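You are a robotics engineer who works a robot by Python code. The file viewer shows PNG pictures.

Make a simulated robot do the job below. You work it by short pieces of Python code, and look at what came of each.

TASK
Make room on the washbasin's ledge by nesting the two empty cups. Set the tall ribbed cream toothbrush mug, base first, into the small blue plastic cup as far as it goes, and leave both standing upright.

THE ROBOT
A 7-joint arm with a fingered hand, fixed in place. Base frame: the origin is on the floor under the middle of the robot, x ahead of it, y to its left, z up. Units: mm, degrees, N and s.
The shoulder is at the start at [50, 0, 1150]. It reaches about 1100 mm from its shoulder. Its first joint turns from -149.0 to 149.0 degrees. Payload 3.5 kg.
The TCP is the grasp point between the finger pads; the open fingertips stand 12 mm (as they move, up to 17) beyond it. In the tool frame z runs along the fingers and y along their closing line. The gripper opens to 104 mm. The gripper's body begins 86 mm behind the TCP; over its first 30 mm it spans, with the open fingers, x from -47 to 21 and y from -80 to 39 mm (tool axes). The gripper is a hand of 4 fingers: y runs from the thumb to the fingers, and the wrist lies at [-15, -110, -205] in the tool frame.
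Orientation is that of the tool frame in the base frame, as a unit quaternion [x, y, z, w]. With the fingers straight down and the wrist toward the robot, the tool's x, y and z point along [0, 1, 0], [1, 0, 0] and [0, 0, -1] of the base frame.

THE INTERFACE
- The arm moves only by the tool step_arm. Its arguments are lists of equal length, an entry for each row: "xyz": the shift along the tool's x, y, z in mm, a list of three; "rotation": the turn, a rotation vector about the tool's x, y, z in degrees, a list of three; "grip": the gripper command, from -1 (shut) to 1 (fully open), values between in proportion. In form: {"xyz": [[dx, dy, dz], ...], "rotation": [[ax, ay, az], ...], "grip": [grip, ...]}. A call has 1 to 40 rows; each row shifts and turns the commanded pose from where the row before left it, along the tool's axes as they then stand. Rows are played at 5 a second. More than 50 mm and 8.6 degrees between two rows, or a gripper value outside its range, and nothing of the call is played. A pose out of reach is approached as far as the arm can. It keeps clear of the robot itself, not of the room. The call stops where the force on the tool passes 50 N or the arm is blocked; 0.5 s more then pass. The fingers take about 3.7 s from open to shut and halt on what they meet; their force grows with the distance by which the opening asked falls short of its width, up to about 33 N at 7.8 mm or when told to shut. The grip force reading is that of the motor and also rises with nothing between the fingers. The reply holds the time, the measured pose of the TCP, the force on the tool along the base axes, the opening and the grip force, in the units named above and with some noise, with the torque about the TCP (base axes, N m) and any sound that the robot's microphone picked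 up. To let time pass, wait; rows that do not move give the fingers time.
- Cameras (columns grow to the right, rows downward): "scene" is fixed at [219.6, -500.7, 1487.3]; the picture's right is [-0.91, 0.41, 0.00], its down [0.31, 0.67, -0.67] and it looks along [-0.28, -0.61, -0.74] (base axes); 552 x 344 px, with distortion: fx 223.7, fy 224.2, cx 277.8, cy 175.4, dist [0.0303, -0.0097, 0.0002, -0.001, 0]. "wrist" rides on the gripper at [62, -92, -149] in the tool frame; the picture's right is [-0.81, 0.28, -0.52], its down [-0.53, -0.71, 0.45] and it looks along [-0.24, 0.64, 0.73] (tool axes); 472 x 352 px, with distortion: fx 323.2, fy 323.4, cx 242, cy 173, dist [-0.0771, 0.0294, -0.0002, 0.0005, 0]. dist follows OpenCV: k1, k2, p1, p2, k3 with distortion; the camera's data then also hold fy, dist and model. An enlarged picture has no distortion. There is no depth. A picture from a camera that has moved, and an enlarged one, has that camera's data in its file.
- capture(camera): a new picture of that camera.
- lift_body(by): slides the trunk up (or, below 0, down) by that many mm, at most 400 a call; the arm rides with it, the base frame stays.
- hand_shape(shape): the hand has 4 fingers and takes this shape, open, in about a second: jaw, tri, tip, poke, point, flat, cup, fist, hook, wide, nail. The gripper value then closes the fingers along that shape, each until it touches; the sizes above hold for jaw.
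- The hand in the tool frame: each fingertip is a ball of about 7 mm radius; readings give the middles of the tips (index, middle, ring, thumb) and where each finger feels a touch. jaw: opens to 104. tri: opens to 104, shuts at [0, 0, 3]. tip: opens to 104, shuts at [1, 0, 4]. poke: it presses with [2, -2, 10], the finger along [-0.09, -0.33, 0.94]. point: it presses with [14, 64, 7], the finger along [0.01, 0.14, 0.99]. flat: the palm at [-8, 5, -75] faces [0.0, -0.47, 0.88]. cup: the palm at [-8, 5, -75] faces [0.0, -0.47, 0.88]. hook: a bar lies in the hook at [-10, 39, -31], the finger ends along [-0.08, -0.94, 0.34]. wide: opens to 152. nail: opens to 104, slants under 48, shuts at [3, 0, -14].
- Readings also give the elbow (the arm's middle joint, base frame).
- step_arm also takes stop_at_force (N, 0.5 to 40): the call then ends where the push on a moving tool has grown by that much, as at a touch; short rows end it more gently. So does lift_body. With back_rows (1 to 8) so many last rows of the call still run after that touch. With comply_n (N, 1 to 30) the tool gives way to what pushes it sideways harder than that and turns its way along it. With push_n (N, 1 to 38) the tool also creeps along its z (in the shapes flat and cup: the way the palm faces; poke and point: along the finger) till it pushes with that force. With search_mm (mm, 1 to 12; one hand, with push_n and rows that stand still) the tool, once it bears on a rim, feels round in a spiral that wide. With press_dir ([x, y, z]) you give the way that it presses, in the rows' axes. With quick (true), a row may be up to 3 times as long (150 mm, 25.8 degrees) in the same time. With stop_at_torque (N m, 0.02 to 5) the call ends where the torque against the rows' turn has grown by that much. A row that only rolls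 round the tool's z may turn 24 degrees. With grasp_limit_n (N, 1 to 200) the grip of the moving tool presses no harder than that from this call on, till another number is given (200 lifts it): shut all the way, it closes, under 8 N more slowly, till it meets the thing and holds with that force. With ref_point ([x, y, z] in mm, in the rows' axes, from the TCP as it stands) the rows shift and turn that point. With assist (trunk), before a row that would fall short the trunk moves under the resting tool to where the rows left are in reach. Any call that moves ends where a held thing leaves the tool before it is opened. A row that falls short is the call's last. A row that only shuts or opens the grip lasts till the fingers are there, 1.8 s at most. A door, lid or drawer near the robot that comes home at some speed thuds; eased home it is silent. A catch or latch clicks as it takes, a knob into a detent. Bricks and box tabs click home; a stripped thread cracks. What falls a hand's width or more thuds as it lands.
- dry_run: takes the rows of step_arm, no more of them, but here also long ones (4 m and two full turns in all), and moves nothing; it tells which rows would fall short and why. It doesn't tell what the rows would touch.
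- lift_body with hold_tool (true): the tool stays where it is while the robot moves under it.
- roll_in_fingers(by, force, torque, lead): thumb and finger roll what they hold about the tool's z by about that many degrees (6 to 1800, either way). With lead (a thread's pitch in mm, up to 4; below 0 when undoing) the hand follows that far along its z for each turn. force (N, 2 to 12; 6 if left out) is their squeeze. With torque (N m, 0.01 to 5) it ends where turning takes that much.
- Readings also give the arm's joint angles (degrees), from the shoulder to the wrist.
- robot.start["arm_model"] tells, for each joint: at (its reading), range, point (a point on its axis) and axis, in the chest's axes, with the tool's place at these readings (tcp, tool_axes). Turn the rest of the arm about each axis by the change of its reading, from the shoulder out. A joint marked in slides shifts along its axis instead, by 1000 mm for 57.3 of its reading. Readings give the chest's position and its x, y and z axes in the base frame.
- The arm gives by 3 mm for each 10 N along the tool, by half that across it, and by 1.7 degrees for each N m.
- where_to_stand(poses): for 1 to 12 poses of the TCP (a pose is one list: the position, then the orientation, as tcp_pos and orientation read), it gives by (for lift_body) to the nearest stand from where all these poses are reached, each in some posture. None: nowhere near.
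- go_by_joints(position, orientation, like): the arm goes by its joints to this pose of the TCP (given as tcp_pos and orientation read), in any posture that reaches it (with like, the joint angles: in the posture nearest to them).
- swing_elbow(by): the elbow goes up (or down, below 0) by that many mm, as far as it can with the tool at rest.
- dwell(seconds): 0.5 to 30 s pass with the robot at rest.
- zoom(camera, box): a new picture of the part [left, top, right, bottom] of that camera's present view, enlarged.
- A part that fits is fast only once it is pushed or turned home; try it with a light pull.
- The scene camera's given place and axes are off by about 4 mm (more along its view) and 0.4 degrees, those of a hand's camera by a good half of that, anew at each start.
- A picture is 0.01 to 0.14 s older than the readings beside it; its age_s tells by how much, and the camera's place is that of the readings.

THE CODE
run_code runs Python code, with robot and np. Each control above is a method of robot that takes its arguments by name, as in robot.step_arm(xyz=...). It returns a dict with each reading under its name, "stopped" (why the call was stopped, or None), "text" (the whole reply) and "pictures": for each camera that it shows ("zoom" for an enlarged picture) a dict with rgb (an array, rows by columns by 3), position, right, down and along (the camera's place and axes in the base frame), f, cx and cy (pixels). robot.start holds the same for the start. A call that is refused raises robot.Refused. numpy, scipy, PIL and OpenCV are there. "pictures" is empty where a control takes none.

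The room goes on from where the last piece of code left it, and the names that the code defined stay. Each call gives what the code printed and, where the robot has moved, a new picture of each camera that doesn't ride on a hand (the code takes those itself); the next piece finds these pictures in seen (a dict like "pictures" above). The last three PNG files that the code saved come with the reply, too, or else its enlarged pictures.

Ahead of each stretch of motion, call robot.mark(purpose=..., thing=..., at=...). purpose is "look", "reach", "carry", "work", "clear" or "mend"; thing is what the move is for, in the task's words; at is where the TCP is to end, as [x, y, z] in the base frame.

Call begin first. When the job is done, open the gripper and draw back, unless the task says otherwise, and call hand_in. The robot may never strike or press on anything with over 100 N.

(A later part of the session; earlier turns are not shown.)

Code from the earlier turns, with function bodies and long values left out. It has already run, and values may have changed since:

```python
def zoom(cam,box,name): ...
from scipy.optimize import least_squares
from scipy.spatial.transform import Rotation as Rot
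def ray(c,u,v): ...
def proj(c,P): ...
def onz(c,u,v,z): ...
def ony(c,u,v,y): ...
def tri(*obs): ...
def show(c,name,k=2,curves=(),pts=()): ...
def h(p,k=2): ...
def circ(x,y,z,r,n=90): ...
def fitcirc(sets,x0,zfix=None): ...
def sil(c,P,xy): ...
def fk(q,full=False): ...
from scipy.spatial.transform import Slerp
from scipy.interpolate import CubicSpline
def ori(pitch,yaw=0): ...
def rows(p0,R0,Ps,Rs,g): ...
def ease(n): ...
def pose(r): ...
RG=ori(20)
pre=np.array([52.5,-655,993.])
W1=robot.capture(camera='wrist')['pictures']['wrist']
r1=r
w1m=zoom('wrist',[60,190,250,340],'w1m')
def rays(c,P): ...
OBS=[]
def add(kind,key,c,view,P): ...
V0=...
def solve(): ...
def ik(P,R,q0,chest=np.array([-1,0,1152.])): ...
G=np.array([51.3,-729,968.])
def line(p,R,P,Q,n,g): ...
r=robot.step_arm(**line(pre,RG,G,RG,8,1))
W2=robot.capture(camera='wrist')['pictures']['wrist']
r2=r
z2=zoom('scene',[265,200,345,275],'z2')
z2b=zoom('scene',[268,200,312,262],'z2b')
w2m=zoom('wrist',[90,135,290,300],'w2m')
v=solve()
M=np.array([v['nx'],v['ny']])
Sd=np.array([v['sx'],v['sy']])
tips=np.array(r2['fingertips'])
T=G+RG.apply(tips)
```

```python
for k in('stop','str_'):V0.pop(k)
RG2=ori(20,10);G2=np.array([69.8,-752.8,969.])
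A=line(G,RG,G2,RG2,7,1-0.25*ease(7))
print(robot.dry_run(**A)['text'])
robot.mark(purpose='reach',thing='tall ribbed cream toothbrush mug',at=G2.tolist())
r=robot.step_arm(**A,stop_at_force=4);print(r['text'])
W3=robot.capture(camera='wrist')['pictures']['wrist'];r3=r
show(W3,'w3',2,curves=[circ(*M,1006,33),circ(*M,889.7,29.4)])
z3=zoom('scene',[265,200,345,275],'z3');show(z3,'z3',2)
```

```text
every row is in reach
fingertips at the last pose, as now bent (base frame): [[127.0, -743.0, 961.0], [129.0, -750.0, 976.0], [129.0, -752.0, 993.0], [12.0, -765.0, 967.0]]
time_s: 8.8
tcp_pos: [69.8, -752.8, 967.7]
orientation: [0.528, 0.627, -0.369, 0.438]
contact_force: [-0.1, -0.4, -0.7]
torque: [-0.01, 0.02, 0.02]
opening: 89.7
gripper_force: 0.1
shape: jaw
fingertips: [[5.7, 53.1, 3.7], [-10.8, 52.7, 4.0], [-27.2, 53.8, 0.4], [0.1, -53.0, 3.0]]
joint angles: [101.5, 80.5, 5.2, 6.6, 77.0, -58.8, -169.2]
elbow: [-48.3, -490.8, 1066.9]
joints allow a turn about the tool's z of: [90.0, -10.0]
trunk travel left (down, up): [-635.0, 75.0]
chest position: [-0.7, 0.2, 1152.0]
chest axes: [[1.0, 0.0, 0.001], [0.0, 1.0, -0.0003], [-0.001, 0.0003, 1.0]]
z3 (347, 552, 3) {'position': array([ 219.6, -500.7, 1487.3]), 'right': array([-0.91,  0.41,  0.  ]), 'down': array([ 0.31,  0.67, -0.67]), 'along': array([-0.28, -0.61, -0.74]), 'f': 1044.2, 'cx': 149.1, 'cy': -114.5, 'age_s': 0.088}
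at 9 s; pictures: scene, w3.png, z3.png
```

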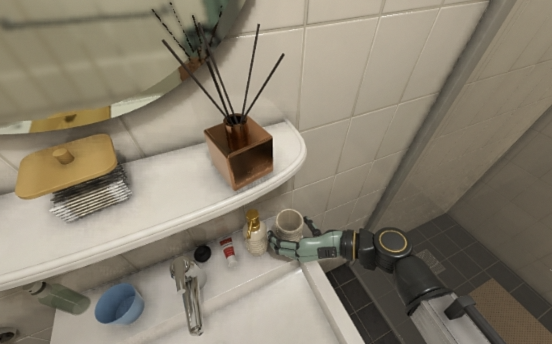

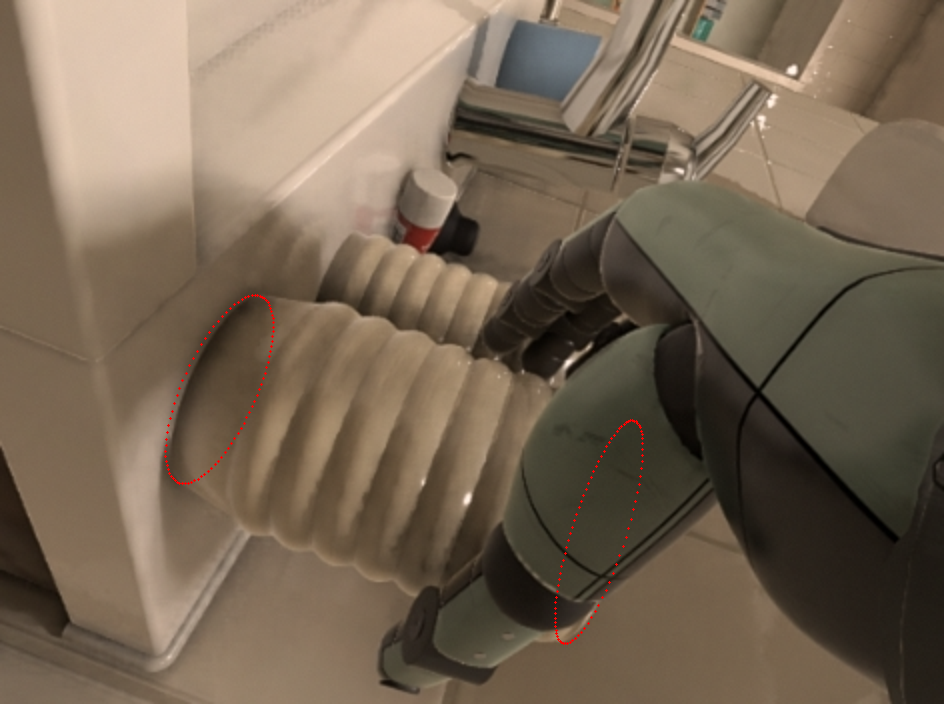

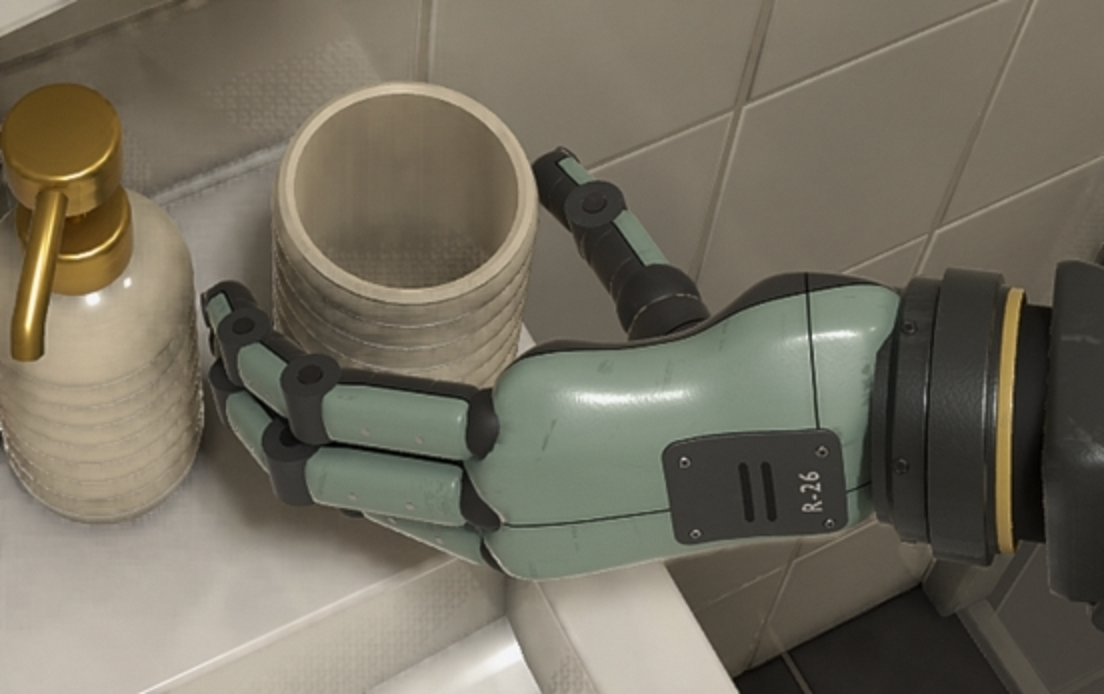

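```python
w3m=robot.zoom(camera='wrist',box=[70,135,280,310])['pictures']['zoom']
r=robot.step_arm(xyz=[[0,0,0]]*3,rotation=[[0,0,0]]*3,grip=[-1]*3,grasp_limit_n=16);print(r['text']);r4=r
w4m=zoom('wrist',[70,135,280,310],'w4m');show(w4m,'w4m',3,curves=[circ(*M,1006,33),circ(*M,889.7,29.4)])
z4=zoom('scene',[265,200,345,275],'z4');show(z4,'z4',2)
```

```text
time_s: 11.0
tcp_pos: [69.7, -752.7, 967.5]
orientation: [0.527, 0.627, -0.37, 0.438]
contact_force: [0.6, 0.4, 0.1]
mean force: [0.2, 0.21, -0.09]
torque: [0.05, 0.03, -0.02]
opening: 59.7
gripper_force: 16.5
shape: jaw
fingertips: [[5.7, 35.2, 4.2], [-11.1, 36.1, 3.8], [-27.3, 36.1, 0.3], [-0.1, -39.6, 2.7]]
touch: [[4.7, 30.9, 5.3], [-10.8, 31.7, 3.5], [-27.1, 29.8, 0.5], [0.2, -35.2, 3.7]]
joint angles: [101.5, 80.6, 5.2, 6.6, 76.9, -58.8, -169.1]
elbow: [-48.3, -490.8, 1066.9]
joints allow a turn about the tool's z of: [90.0, -10.0]
trunk travel left (down, up): [-635.0, 75.0]
chest position: [-0.7, 0.2, 1152.0]
chest axes: [[1.0, 0.0, 0.001], [0.0, 1.0, -0.0003], [-0.001, 0.0003, 1.0]]
w4m (351, 472, 3) {'position': array([ -48.4, -609.2,  961.6]), 'right': array([0.24, 0.25, 0.94]), 'down': array([-0.6 , -0.72,  0.34]), 'along': array([ 0.77, -0.64, -0.02]), 'f': 628.8, 'cx': 371.4, 'cy': 75.5, 'age_s': 0.09}
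z4 (347, 552, 3) {'position': array([ 219.6, -500.7, 1487.3]), 'right': array([-0.91,  0.41,  0.  ]), 'down': array([ 0.31,  0.67, -0.67]), 'along': array([-0.28, -0.61, -0.74]), 'f': 1044.2, 'cx': 149.1, 'cy': -114.5, 'age_s': 0.085}
at 11 s; pictures: scene, w4m.png, z4.png
```

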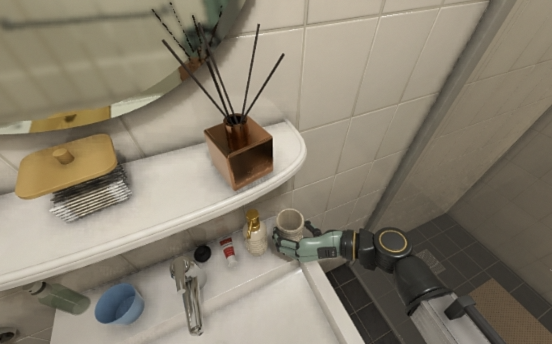

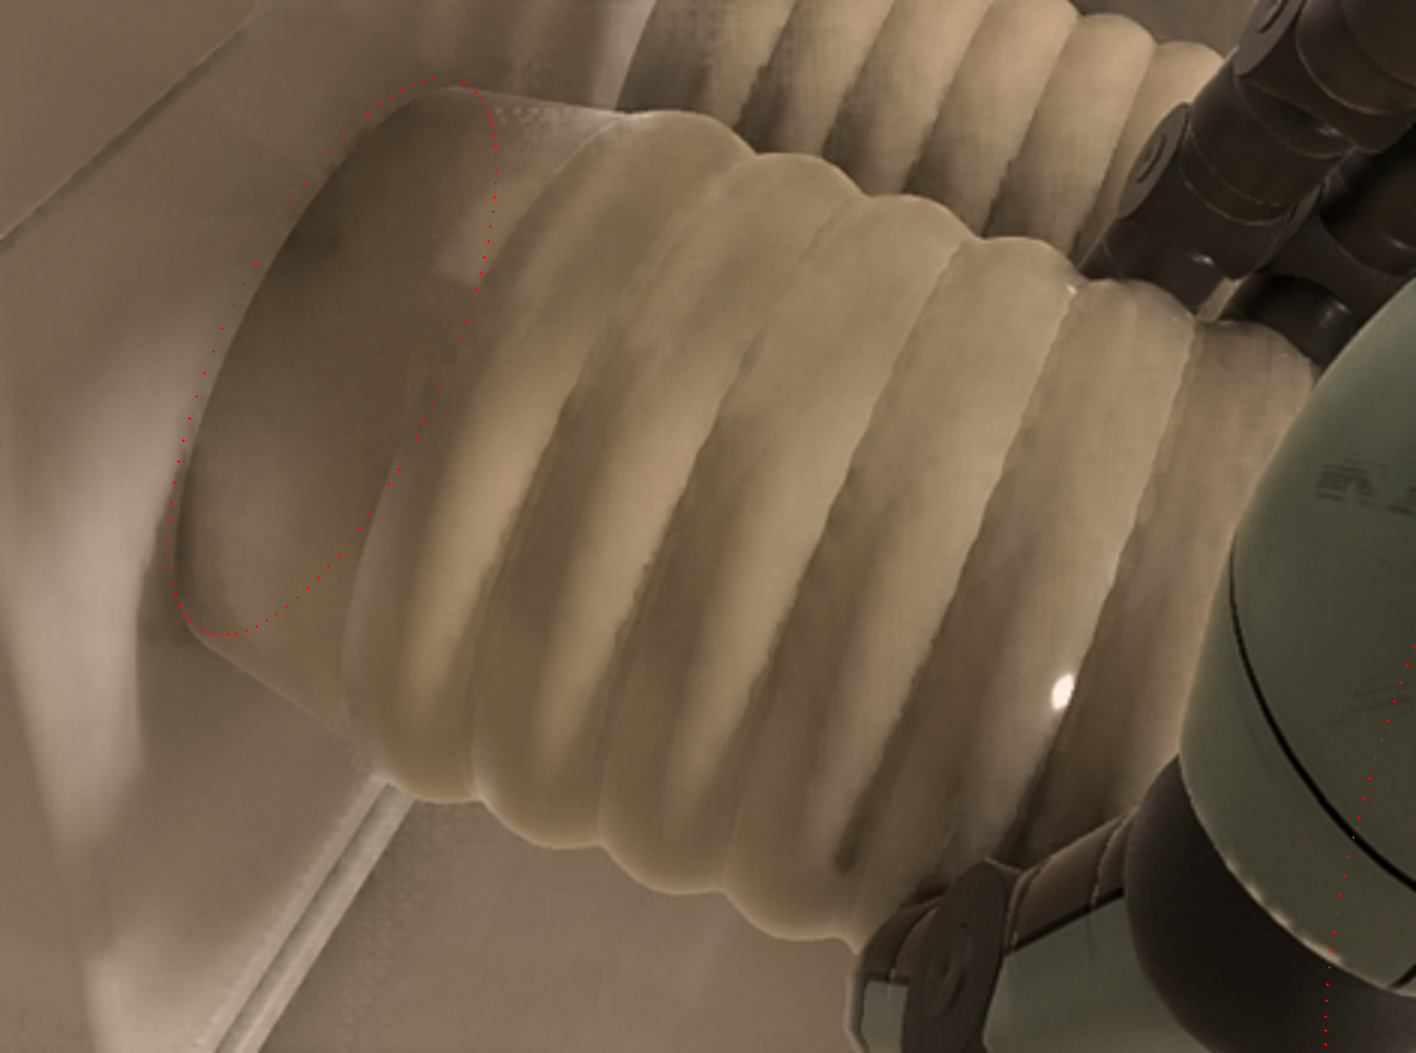

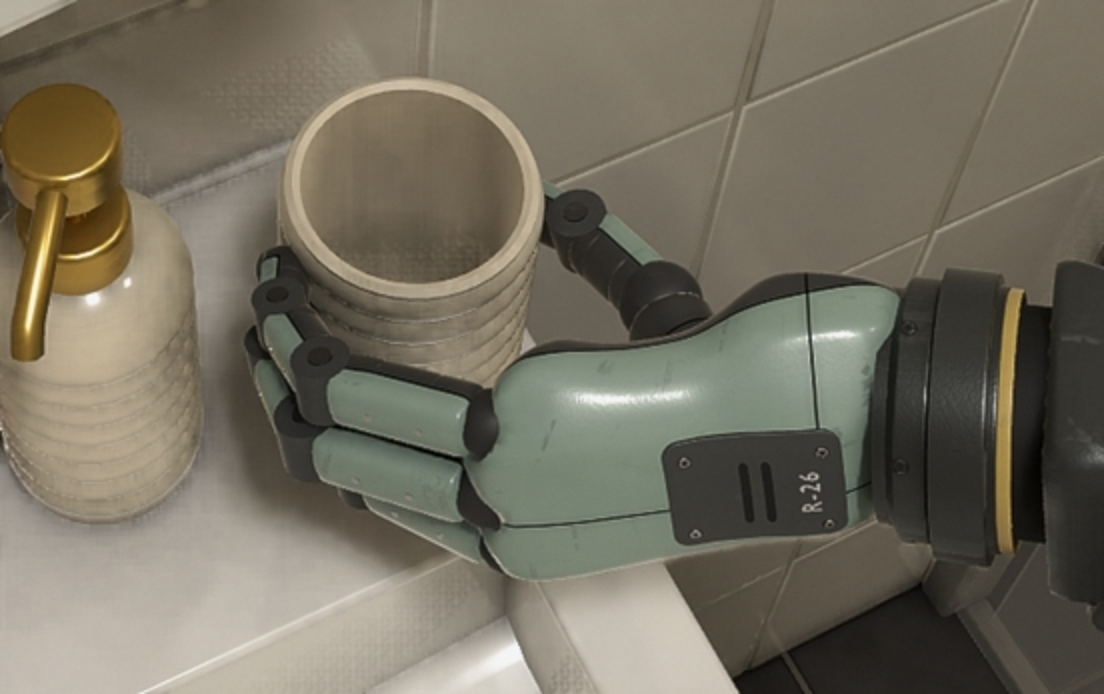

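```python
for yaw in (0,-8,-12):
    q=[60,89,6,8,20,-17,-100]
    for z in (1060,1020,985):
        q=ik(np.array([476,-755,z]),ori(20,yaw),q);print(yaw,z,q)
robot.mark(purpose='carry',thing='tall ribbed cream toothbrush mug',at=[476,-755,990])
L=G2+[-2,8,32]
r=robot.step_arm(**line(G2,RG2,L,RG2,5,-1));print(r['text']);r5=r
w5m=zoom('wrist',[70,135,280,310],'w5m');show(w5m,'w5m',3)
z5=zoom('scene',[265,200,345,275],'z5');show(z5,'z5',2)
```

```text
0 1060 [  60.98   89.55    6.13    8.13   31.54  -18.11 -110.5 ]
0 1020 [  60.98   86.03    6.17    8.17   38.28  -15.21 -117.53]
0 985 [  60.97   82.97    6.27    8.27   46.5   -12.94 -126.  ]
-8 1060 [ 58.31  89.56   6.19   8.19  -3.41 -15.4  -74.02]
-8 1020 [ 58.3   86.04   6.23   8.23  -4.41 -11.89 -72.98]
-8 985 [ 58.3   82.99   6.33   8.33  -5.94  -8.86 -71.43]
-12 1060 [ 57.    89.56   6.28   8.28 -21.53 -16.57 -55.14]
-12 1020 [ 57.    86.06   6.32   8.32 -26.91 -13.38 -49.57]
-12 985 [ 56.99  83.02   6.42   8.42 -34.14 -10.76 -42.17]
time_s: 12.4
tcp_pos: [67.4, -744.9, 998.3]
orientation: [0.528, 0.627, -0.369, 0.438]
contact_force: [0.4, -0.4, -2.5]
torque: [0.04, 0.02, 0.01]
opening: 59.6
gripper_force: 15.7
shape: jaw
fingertips: [[5.7, 36.6, 4.2], [-11.1, 36.1, 3.8], [-27.3, 35.4, 0.6], [1.0, -39.2, 2.7]]
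touch: [[5.5, 31.5, 5.5], [-11.2, 31.2, 2.3], [-26.5, 29.9, 0.2], [-0.3, -35.0, 4.1]]
joint angles: [101.9, 83.4, 4.9, 6.3, 75.3, -59.9, -166.0]
elbow: [-53.3, -481.7, 1093.6]
joints allow a turn about the tool's z of: [90.0, -20.0]
trunk travel left (down, up): [-635.0, 75.0]
chest position: [-0.7, 0.1, 1152.0]
chest axes: [[1.0, 0.0, 0.001], [0.0, 1.0, -0.0001], [-0.001, 0.0001, 1.0]]
w5m (351, 472, 3) {'position': array([ -50.9, -603.4,  991.1]), 'right': array([0.24, 0.25, 0.94]), 'down': array([-0.6 , -0.72,  0.34]), 'along': array([ 0.76, -0.64, -0.02]), 'f': 628.8, 'cx': 371.4, 'cy': 75.5, 'age_s': 0.122}
z5 (347, 552, 3) {'position': array([ 219.6, -500.7, 1487.3]), 'right': array([-0.91,  0.41,  0.  ]), 'down': array([ 0.31,  0.67, -0.67]), 'along': array([-0.28, -0.61, -0.74]), 'f': 1044.2, 'cx': 149.1, 'cy': -114.5, 'age_s': 0.117}
at 12 s; pictures: scene, w5m.png, z5.png
```

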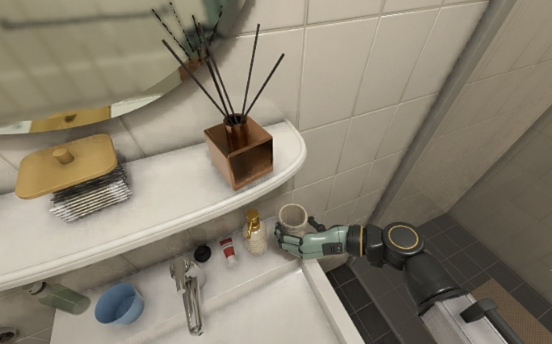

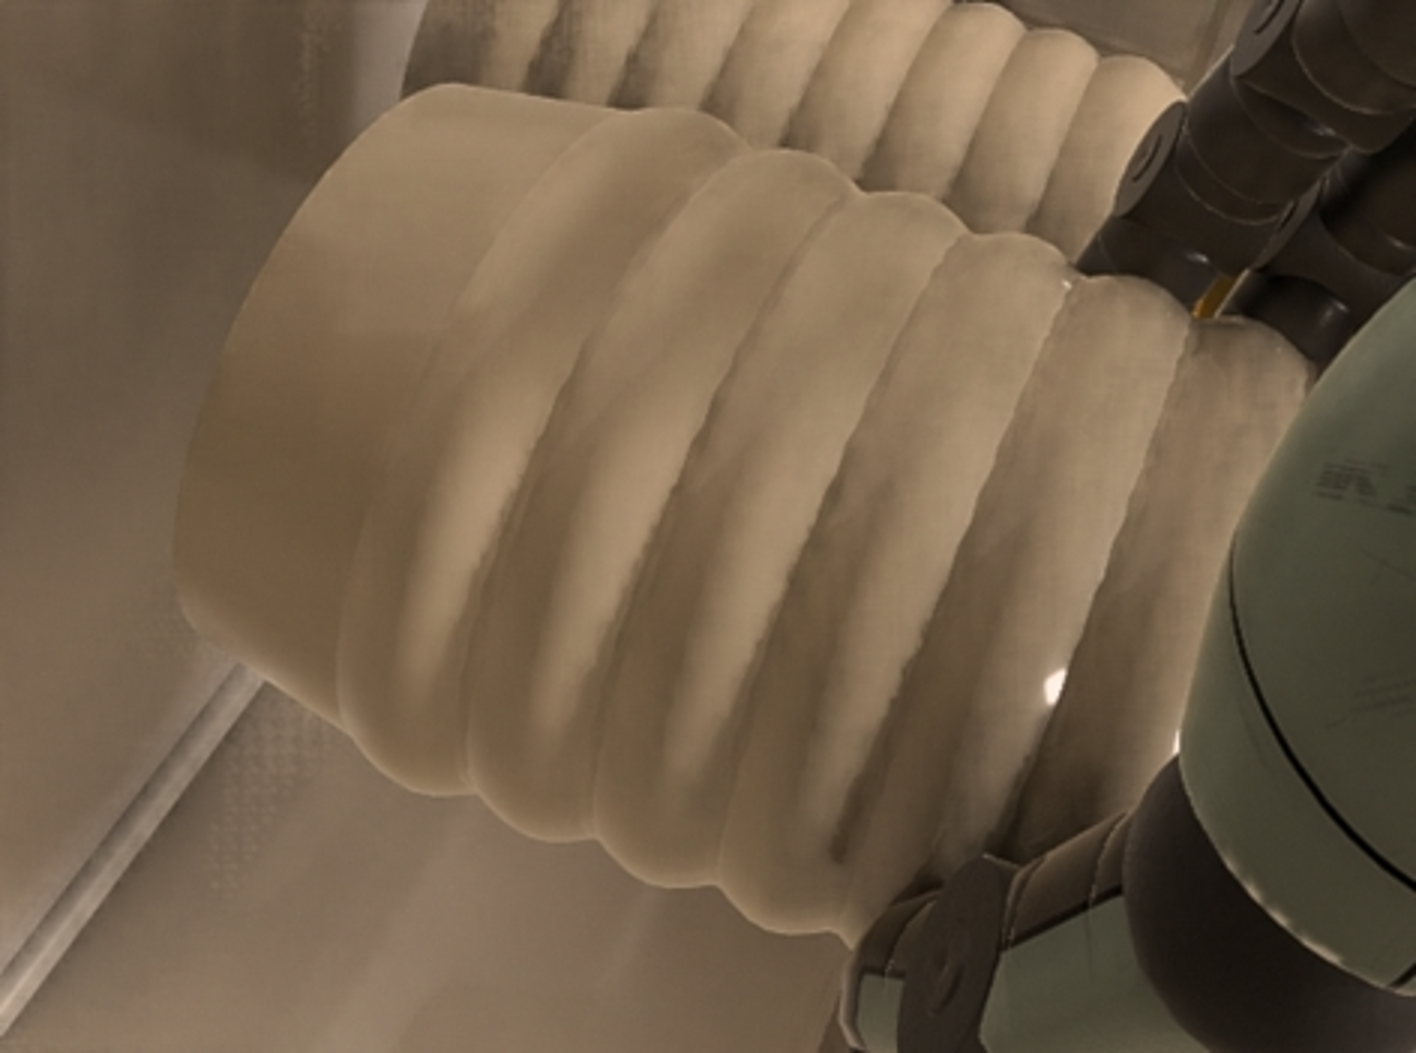

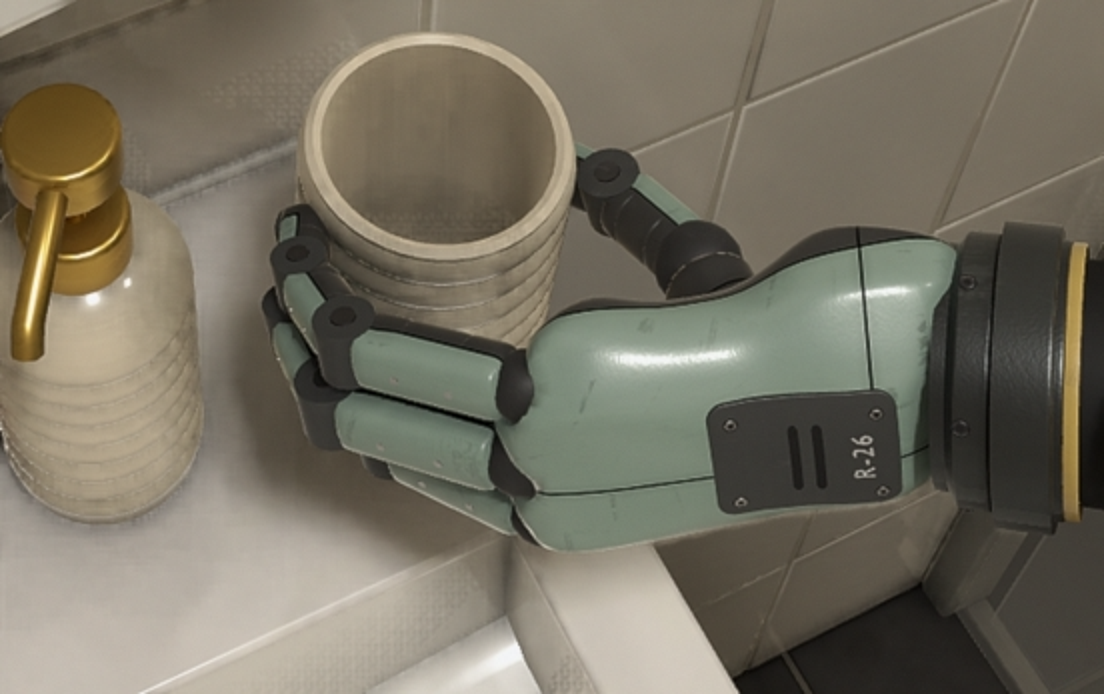

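```python
WP=np.array([L,[80,-700,1035],[135,-640,1068],[228,-603,1088],[327,-594,1091],[420,-622,1082],[468,-700,1064]])
sarc=np.r_[0,np.cumsum(np.linalg.norm(np.diff(WP,axis=0),axis=1))];cs=CubicSpline(sarc/sarc[-1],WP,bc_type='natural')
e=ease(28);Ps=cs(e);Rs=[ori(20,10-17*t) for t in e]
A=rows(L,RG2,Ps,Rs,-1)
q=r5['joint angles']
for P,Q in zip(Ps,Rs):
    q=ik(P,Q,q)
    if q[2]+q[3]<2: print(P,q)
d=robot.dry_run(**A);print(d['text'])
if d['text'].startswith('every row'):
    r=robot.step_arm(**A);print(r['text']);r6=r;C6=Ps[-1];R6=Rs[-1]
    W6=robot.capture(camera='wrist')['pictures']['wrist']
    show(W6,'w6',2,curves=[circ(v['cx'],v['cy'],v['ctop'],v['cr']),circ(v['cx'],v['cy'],v['zl'],v['crb'])])
    z6=zoom('scene',[20,260,170,344],'z6');show(z6,'z6',2)
```

```text
[ 191.33 -613.07 1082.49] [  87.47   92.25    0.25    1.65   63.85  -43.11 -146.35]
[ 219.64 -604.95 1086.99] [  83.2    92.9     0.04    1.44   60.14  -38.81 -141.74]
[ 248.82 -598.88 1089.93] [  78.72   93.32   -0.04    1.36   55.47  -34.45 -136.3 ]
[ 278.45 -594.98 1091.35] [  74.23   93.51    0.02    1.42   49.7   -30.24 -129.85]
[ 308.34 -593.55 1091.47] [  69.9    93.47    0.22    1.62   42.65  -26.41 -122.22]
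every row is in reach
fingertips at the last pose, as now bent (base frame): [[504.0, -706.0, 1054.0], [503.0, -712.0, 1070.0], [503.0, -715.0, 1086.0], [428.0, -698.0, 1059.0]]
time_s: 18.5
tcp_pos: [469.1, -701.2, 1060.4]
orientation: [0.614, 0.541, -0.431, 0.378]
contact_force: [0.0, 0.0, -2.1]
torque: [0.02, -0.03, 0.02]
opening: 60.5
gripper_force: 16.0
shape: jaw
fingertips: [[6.8, 34.4, 4.1], [-10.5, 36.0, 4.4], [-27.5, 35.5, -0.7], [1.0, -39.2, 2.7]]
touch: [[5.9, 30.5, 5.3], [-9.7, 31.6, 3.7], [-27.8, 30.1, 0.6], [0.8, -35.1, 4.7]]
joint angles: [56.3, 89.4, 5.3, 6.3, -7.9, -15.7, -69.5]
elbow: [329.2, -418.2, 1146.7]
joints allow a turn about the tool's z of: [0.0, -150.0]
trunk travel left (down, up): [-635.0, 75.0]
chest position: [-0.7, 0.5, 1151.6]
chest axes: [[1.0, 0.0, 0.0005], [0.0, 1.0, -0.0002], [-0.0005, 0.0002, 1.0]]
z6 (347, 552, 3) {'position': array([ 219.6, -500.7, 1487.3]), 'right': array([-0.91,  0.41,  0.  ]), 'down': array([ 0.31,  0.67, -0.67]), 'along': array([-0.28, -0.61, -0.74]), 'f': 849.4, 'cx': 953.1, 'cy': -296.4, 'age_s': 0.108}
at 19 s; pictures: scene, w6.png, z6.png
```

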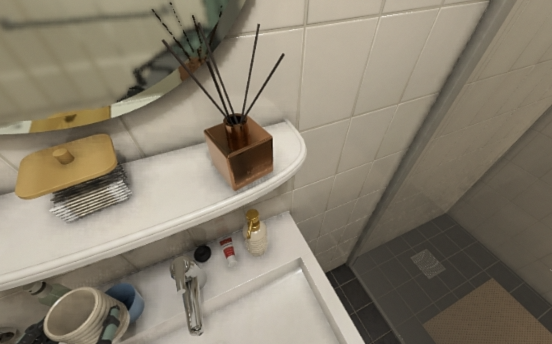

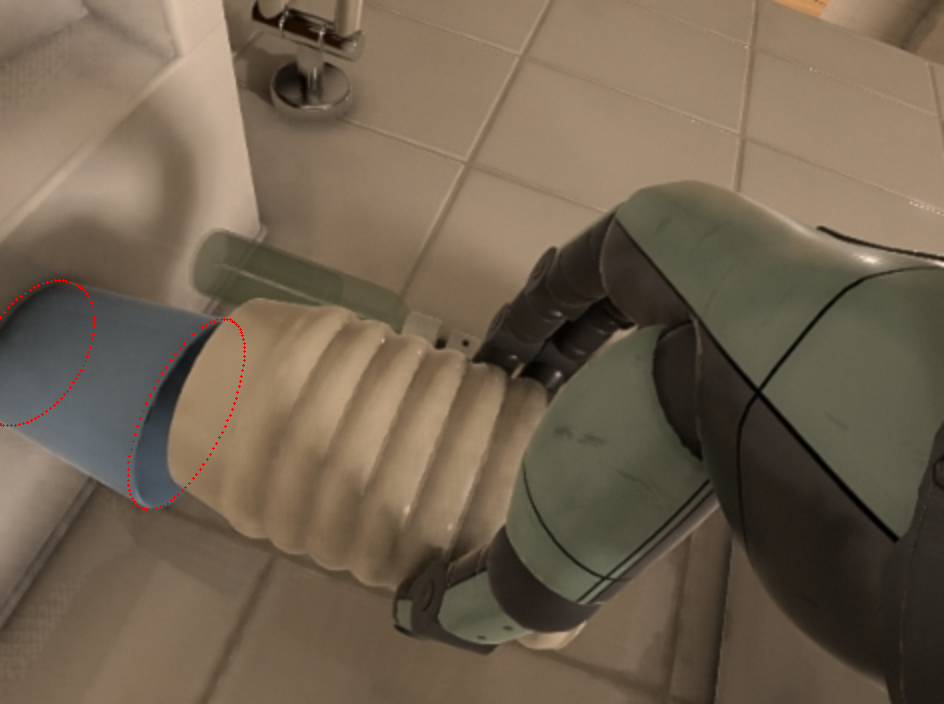

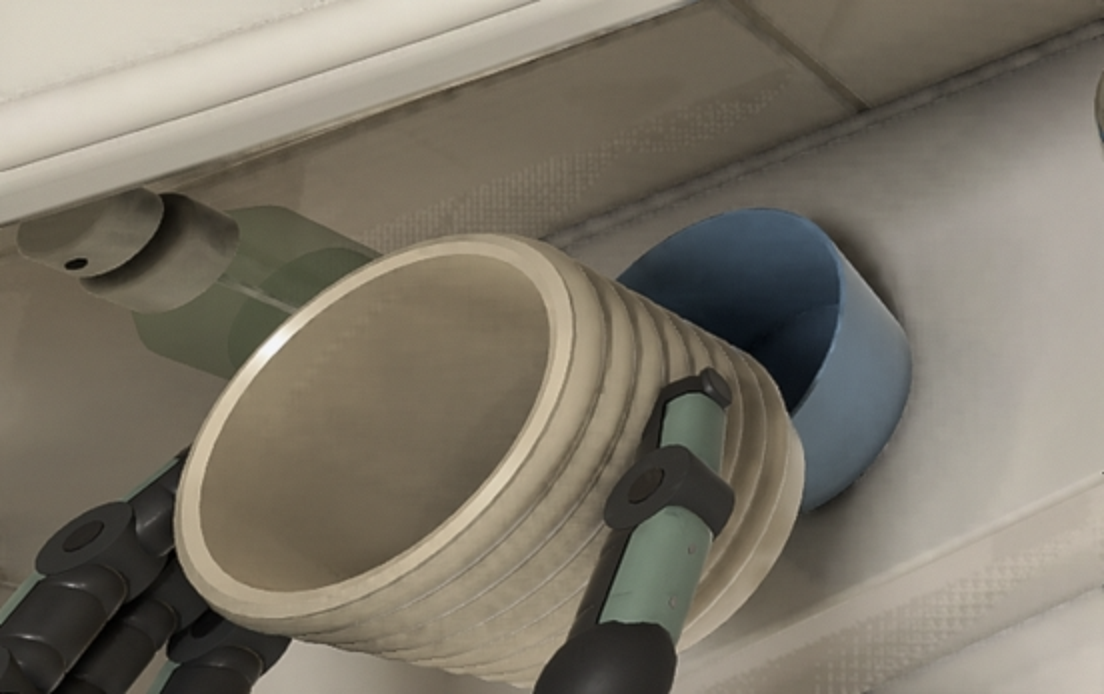

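```python
w6c=zoom('wrist',[0,125,150,270],'w6c');show(w6c,'w6c',3)
w6m=zoom('wrist',[70,135,280,310],'w6m');show(w6m,'w6m',3)
z6m=zoom('scene',[38,280,138,344],'z6m');show(z6m,'z6m',3)
p,R=pose(r6);print(C6,p,p+R.apply([62,-92,-149]),(R*R6.inv()).as_rotvec(degrees=True))
for rr,c in((r4,w4m),(r3,w3m),(r1,w1m),(r5,w5m),(r6,w6m)):
    p,R=pose(rr);print(R.inv().apply(c['position']-p),R.inv().apply(c['along'])*100)
```

```text
w6c (351, 472, 3) {'position': array([ 397.7, -530.2, 1054.9]), 'right': array([0.3 , 0.17, 0.94]), 'down': array([-0.78, -0.52,  0.34]), 'along': array([ 0.54, -0.84, -0.02]), 'f': 751.4, 'cx': 595.0, 'cy': 115.7, 'age_s': 0.113}
w6m (351, 472, 3) {'position': array([ 397.7, -530.2, 1054.9]), 'right': array([0.3 , 0.17, 0.94]), 'down': array([-0.78, -0.52,  0.34]), 'along': array([ 0.54, -0.84, -0.02]), 'f': 628.8, 'cx': 371.4, 'cy': 75.5, 'age_s': 0.113}
z6m (347, 552, 3) {'position': array([ 219.6, -500.7, 1487.3]), 'right': array([-0.91,  0.41,  0.  ]), 'down': array([ 0.31,  0.67, -0.67]), 'along': array([-0.28, -0.61, -0.74]), 'f': 1230.7, 'cx': 1294.5, 'cy': -559.8, 'age_s': 0.108}
[ 468. -700. 1064.] [ 469.1 -701.2 1060.4] [ 398.37 -529.57 1053.23] [-0.01  0.13 -0.32]
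[  61.03  -91.9  -149.68] [-24.11  64.5   72.52]
[  61.38  -91.98 -149.5 ] [-24.21  64.55  72.44]
[  62.47  -92.86 -148.98] [-24.11  64.58  72.44]
[  61.65  -92.51 -147.34] [-24.31  64.43  72.52]
[  60.19  -92.59 -148.91] [-23.99  64.6   72.47]
at 19 s; pictures: w6c.png, w6m.png, z6m.png
```

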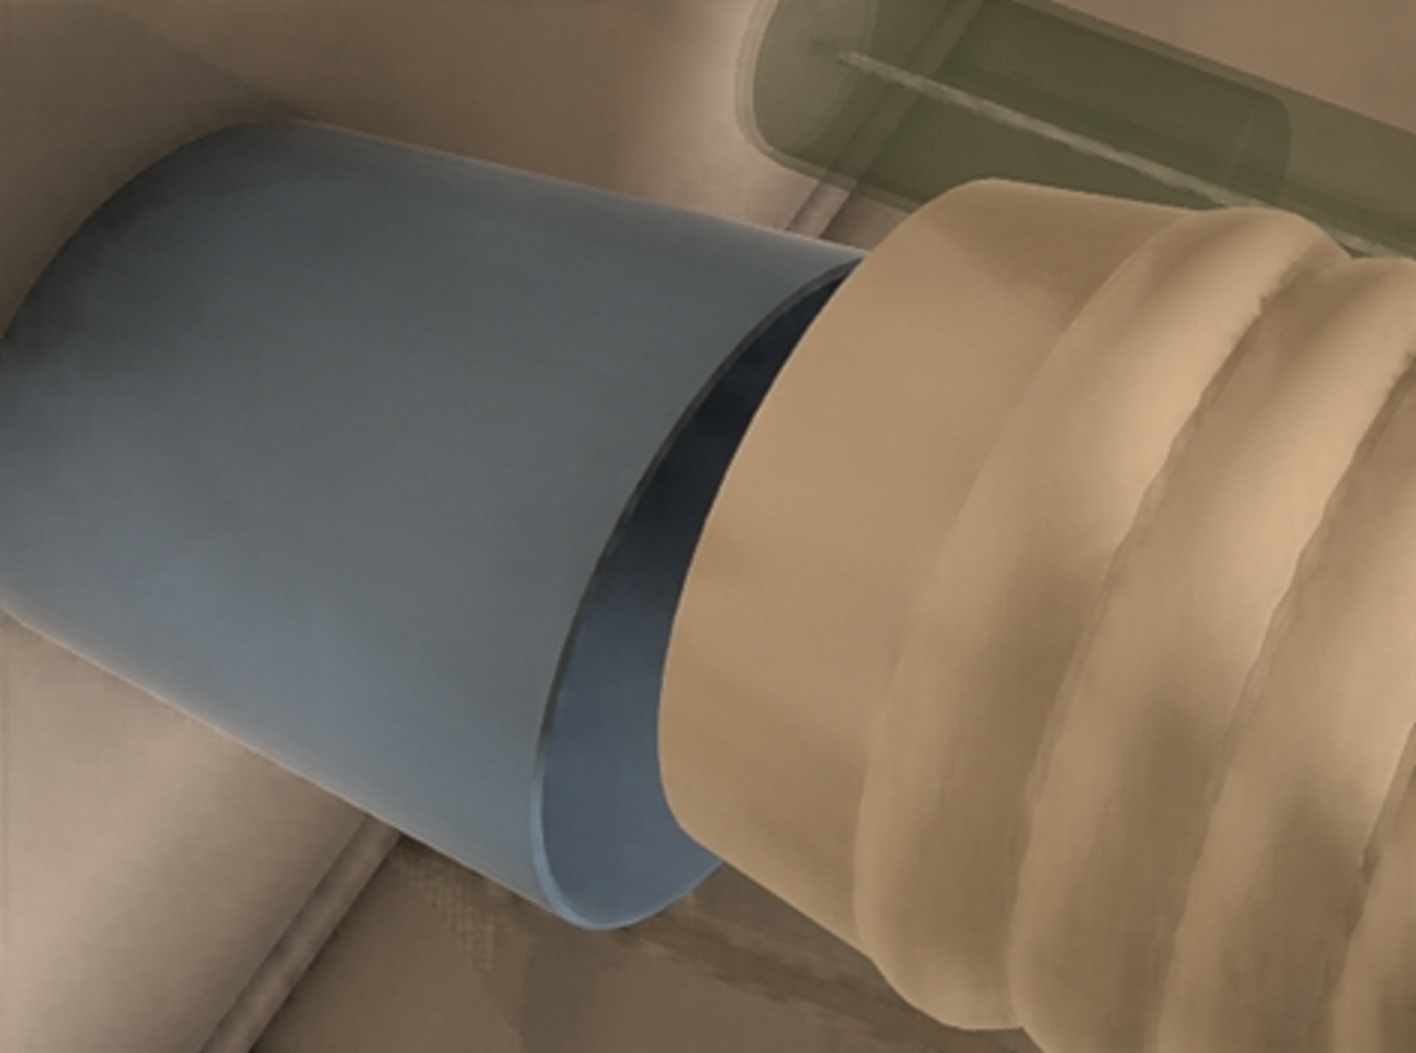

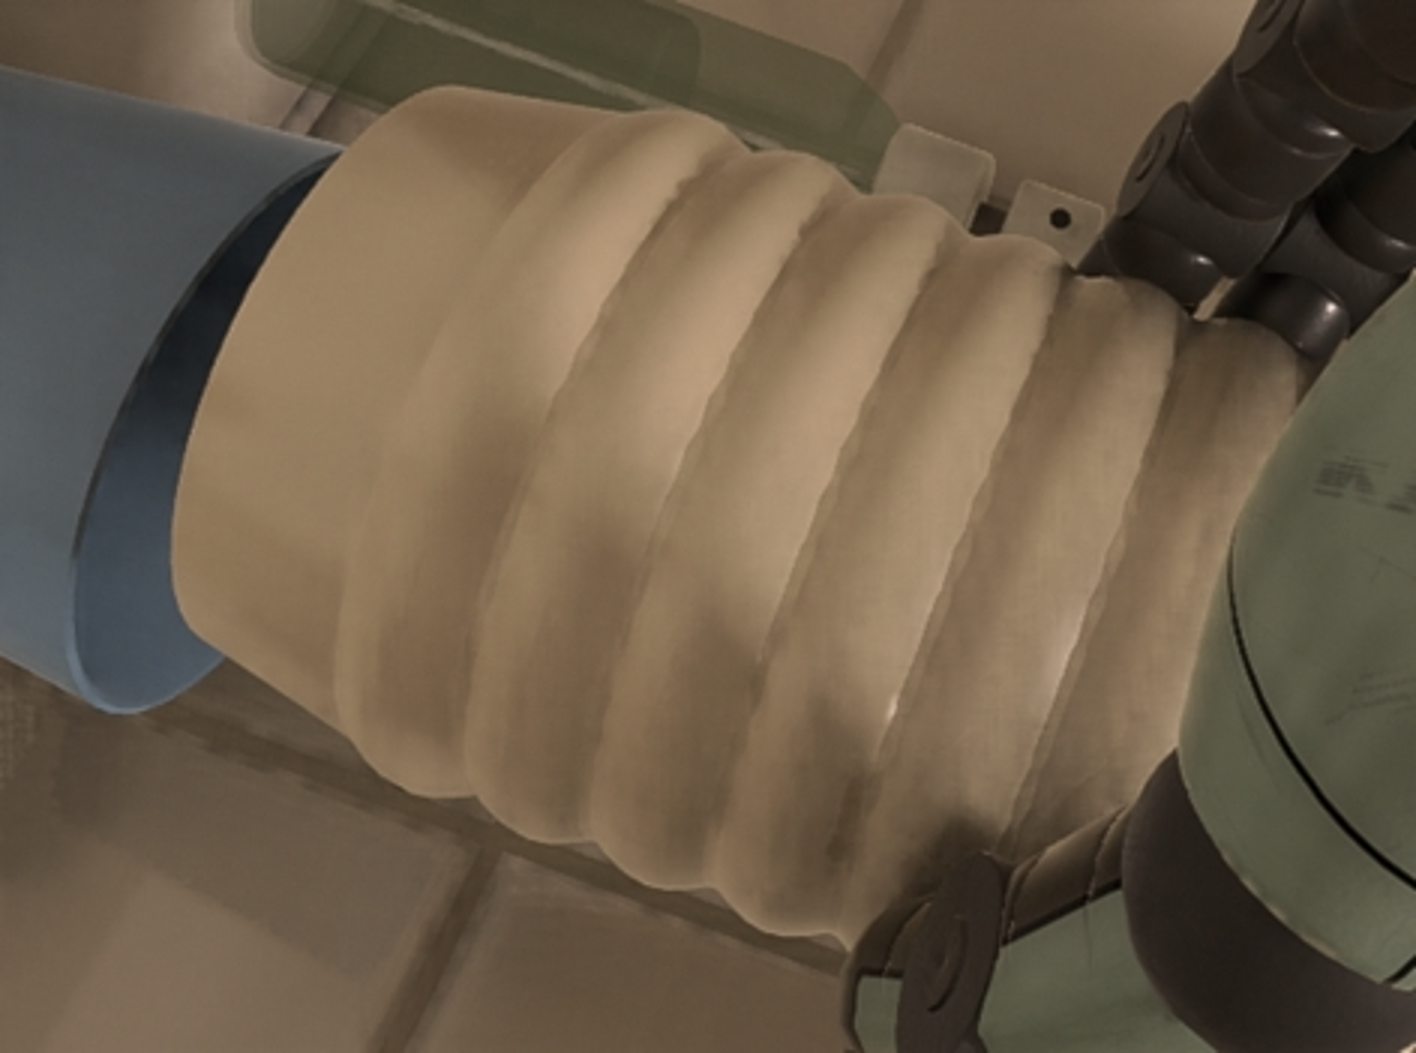

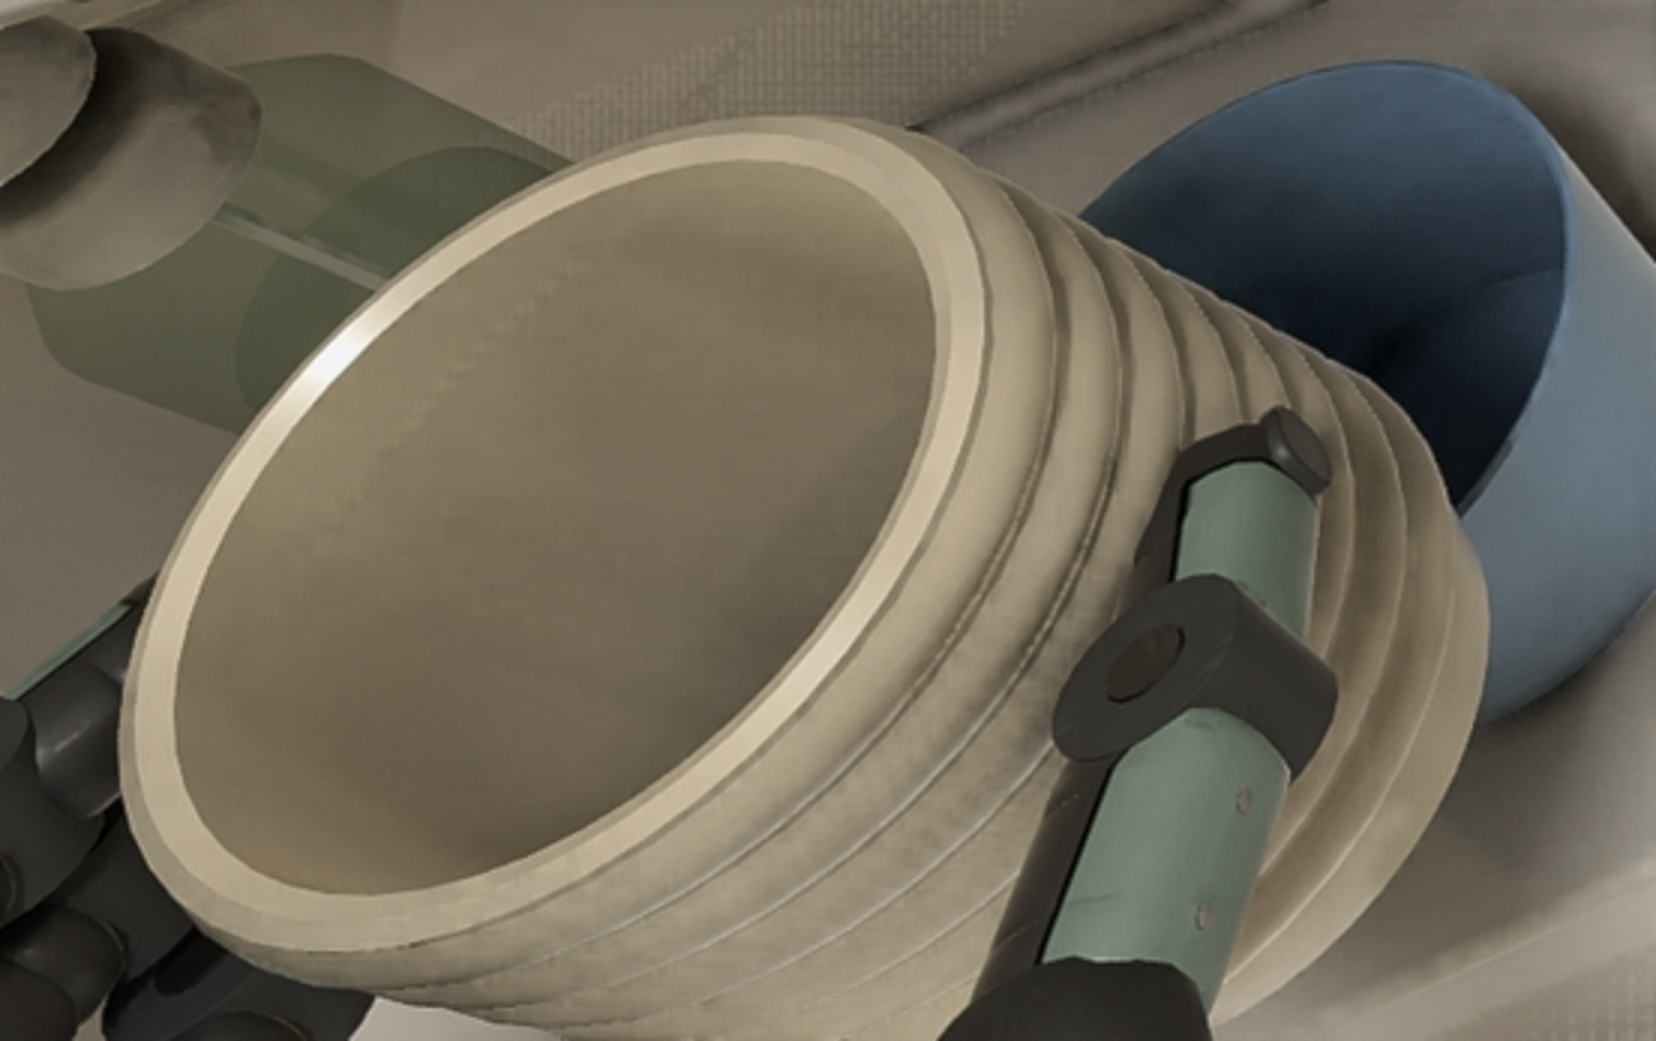

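```python
def solve(showk=None):
    views=sorted({o[3] for o in OBS if o[3]!='S'})
    V=dict(V0);V['S']=np.zeros(6);V['W']=np.zeros(6)
    for k in views:V[k]=np.zeros(6)
    ks=list(V);sz=[np.size(V[k]) for k in ks];ix=np.cumsum([0]+sz)
    def un(x):return {k:(x[ix[i]] if sz[i]==1 else x[ix[i]:ix[i+1]]) for i,k in enumerate(ks)}
    def res(x):
        v=un(x);out=[v['S']/[3,3,5,.3,.3,.3],v['W']/[1.7,1.7,2.5,.18,.18,.18]]+[v[k]/[.7,.7,.7,.1,.1,.1] for k in views]
        v['0']=0.;v['H']=v['mtop']-v['zl']
        for kind,key,c,view,d in OBS:
            e=v['S'] if view=='S' else v['W']+v[view]
            M=np.stack([c['right'],c['down'],c['along']],1);o=c['position']+M@e[:3];D=Rot.from_rotvec(e[3:],degrees=True).apply(d)@M.T
            if kind[0]=='h':
                b=v[key];Ri=Rot.from_rotvec([b[3],b[4],0],degrees=True).inv();o=Ri.apply(o-b[:3]);D=Ri.apply(D)
                kind,key={'hb':('circ',('0','0','0','mrb')),'ht':('circ',('0','0','H','mri')),'hc':('cyl',('0','0','mr'))}[kind]
            if kind=='circ':
                x0,y0,z0,r0=[v[k] for k in key];q=o+D*((z0-o[2])/D[:,2])[:,None];n=q[:,:2]-[x0,y0];L=np.linalg.norm(n,axis=1);n/=L[:,None]
                sc=np.abs(D[:,2])/np.hypot(D[:,2],(D[:,:2]*n).sum(1));out.append((L-r0)*sc/.4)
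            elif kind in('cyl','cone'):
                a=np.array([v[key[0]],v[key[1]]]);t=(D[:,:2]@(a-o[:2]))/(D[:,:2]**2).sum(1);q=o+D*t[:,None];L=np.linalg.norm(q[:,:2]-a,axis=1)
                r0=v[key[2]] if kind=='cyl' else v[key[3]]+(v[key[5]]-v[key[3]])*(q[:,2]-v[key[2]])/(v[key[4]]-v[key[2]])
                out.append((L-r0)/.4)
            else: out.append(np.cross(v[key]-o,D[0])/(2 if key=='sp' else 1.0 if key=='ic' else .4))
        return np.concatenate(out)
    r=least_squares(res,np.concatenate([np.ravel(V[k]) for k in ks]).astype(float))
    sd=un(np.sqrt(np.diag(np.linalg.pinv(r.jac.T@r.jac))));v=un(r.x)
    for k in (showk or ks):print(k,np.round(v[k],2),'+-',np.round(sd[k],2))
    print('rms',np.sqrt(np.mean(r.fun**2)));return v
V0['b6']=[468,-708,984,0,0]
add('circ',('cx','cy','ctop','cr'),w6c,'W6',h([(850,258),(790,296),(720,365),(650,465),(595,565),(553,680),(532,790),(535,870),(560,913),(600,930),(660,911),(715,868)],3))
add('circ',('cx','cy','zl','crb'),w6c,'W6',h([(260,122),(200,138),(130,183),(60,253),(5,335)],3))
add('cone',('cx','cy','zl','crb','ctop','cr'),w6c,'W6',h([(500,164),(650,200),(800,237),(100,668),(300,772),(480,866)],3))
add('pt','nz',w6m,'W6',h([(1060,218)],3))
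hb_w=h([(440,88),(400,104),(340,160),(280,240),(225,340),(188,440),(171,540),(178,600)],3)
hc_w=h([(705,115),(815,156),(925,198),(1035,240),(1142,282),(1250,323),(410,790),(530,837),(655,885),(778,930)],3)
add('hb','b6',w6m,'W6',hb_w);add('hc','b6',w6m,'W6',hc_w)
add('ht','b6',z6m,'S',h([(175,700),(195,590),(255,475),(340,370),(450,275),(570,203),(730,160),(840,178),(910,240),(936,340),(910,470),(850,585),(750,705),(620,810),(480,876),(360,894),(260,872),(195,800)],3))
add('hb','b6',z6m,'S',h([(1478,560),(1490,630),(1475,720),(1435,815),(1370,905),(1290,980),(1235,1017)],3))
add('hc','b6',z6m,'S',h([(1015,183),(1075,218),(1135,252),(1185,280),(1232,308),(1275,333),(1315,355),(1360,380),(300,985),(420,1007),(510,1024)],3))
v=solve()
p,R=pose(r6);print('base rel tcp',v['b6'][:3]-p)
```

```text
mx 49.87 +- 1.69
my -735.9 +- 1.0
mtop 1006.72 +- 1.13
mri 29.78 +- 0.09
mr 35.71 +- 0.1
zl 889.69 +- 1.06
mrb 29.86 +- 0.34
cx 475.12 +- 1.86
cy -763.16 +- 1.19
ctop 954.86 +- 1.04
cr 37.83 +- 0.12
crb 29.78 +- 0.18
ic [  56.54 -706.52  888.65] +- [1.83 1.34 1.5 ]
lv [ 326.29 -687.53 1046.12] +- [1.74 1.06 0.98]
nz [ 575.6  -807.94 1037.74] +- [2.06 1.31 1.06]
sp [ 326.84 -637.75  980.23] +- [2.67 1.92 2.23]
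nx 70.2 +- 1.69
ny -758.92 +- 1.01
sx 154.92 +- 1.7
sy -781.78 +- 1.05
sr 29.81 +- 0.12
b6 [ 466.95 -708.36  983.25   -0.93   -1.37] +- [1.83 1.18 1.09 0.26 0.25]
S [-1.55 -2.37 -0.71  0.33  0.24  0.08] +- [1.75 1.4  1.54 0.12 0.11 0.09]
W [ 0.57 -0.17 -2.84 -0.11 -0.03  0.09] +- [1.06 1.33 1.46 0.1  0.1  0.09]
W0 [ 0.15  0.07  0.09 -0.02  0.    0.02] +- [0.66 0.61 0.63 0.08 0.08 0.09]
W1 [ 0.3   0.55  0.26 -0.06 -0.01  0.  ] +- [0.54 0.49 0.52 0.07 0.08 0.08]
W2 [-0.01 -0.32 -0.19  0.02 -0.01 -0.02] +- [0.53 0.51 0.58 0.09 0.09 0.1 ]
W6 [-0.35 -0.34 -0.39  0.02  0.01  0.03] +- [0.58 0.62 0.62 0.09 0.09 0.09]
rms 0.41819319336684974
base rel tcp [ -2.15  -7.16 -77.15]
at 19 s; pictures: none, as the robot has not moved
```

```python
b=v['b6'];dR=Rot.from_rotvec([b[3],b[4],0],degrees=True).inv()
R7=dR*R6;off=dR.apply(b[:3]-C6)
C7=np.array([v['cx'],v['cy'],v['ctop']+8])-off
e=ease(9);mid=np.array([C7[0],C7[1]+5,C6[2]-3]);sl=Slerp([0,1],Rot.concatenate([R6,R7]))
Ps=[(1-t)**2*C6+2*t*(1-t)*mid+t*t*C7 for t in e]
print(C7)
r=robot.step_arm(**rows(C6,R6,Ps,[sl(t) for t in e],-1));print(r['text']);r7=r
w7c=zoom('wrist',[0,125,190,290],'w7c');show(w7c,'w7c',3)
z7=zoom('scene',[50,260,160,340],'z7');show(z7,'z7',3)
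```

```text
[ 478.1  -756.1  1043.69]
time_s: 20.7
tcp_pos: [479.1, -756.9, 1040.9]
orientation: [0.613, 0.549, -0.433, 0.368]
contact_force: [0.3, -0.3, -2.6]
torque: [0.02, 0.02, 0.05]
opening: 60.5
gripper_force: 16.4
shape: jaw
fingertips: [[6.8, 34.4, 4.1], [-10.5, 36.0, 4.4], [-26.9, 35.9, 0.1], [-0.7, -40.4, 3.1]]
touch: [[5.1, 30.9, 5.6], [-9.1, 30.9, 2.2], [-27.0, 30.2, 0.3], [-0.3, -34.7, 3.8]]
joint angles: [58.2, 88.0, 6.9, 7.9, -2.0, -15.2, -76.3]
elbow: [343.7, -473.8, 1131.3]
joints allow a turn about the tool's z of: [10.0, -150.0]
trunk travel left (down, up): [-635.0, 75.0]
chest position: [-0.6, 0.5, 1151.5]
chest axes: [[1.0, 0.0, 0.0005], [0.0, 1.0, -0.0001], [-0.0005, 0.0001, 1.0]]
w7c (351, 472, 3) {'position': array([ 408.2, -584.7, 1036.3]), 'right': array([0.32, 0.16, 0.93]), 'down': array([-0.78, -0.52,  0.36]), 'along': array([ 0.54, -0.84, -0.04]), 'f': 659.2, 'cx': 522.0, 'cy': 101.5, 'age_s': 0.11}
z7 (347, 552, 3) {'position': array([ 219.6, -500.7, 1487.3]), 'right': array([-0.91,  0.41,  0.  ]), 'down': array([ 0.31,  0.67, -0.67]), 'along': array([-0.28, -0.61, -0.74]), 'f': 984.5, 'cx': 1019.0, 'cy': -362.6, 'age_s': 0.105}
at 21 s; pictures: scene, w7c.png, z7.png
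```

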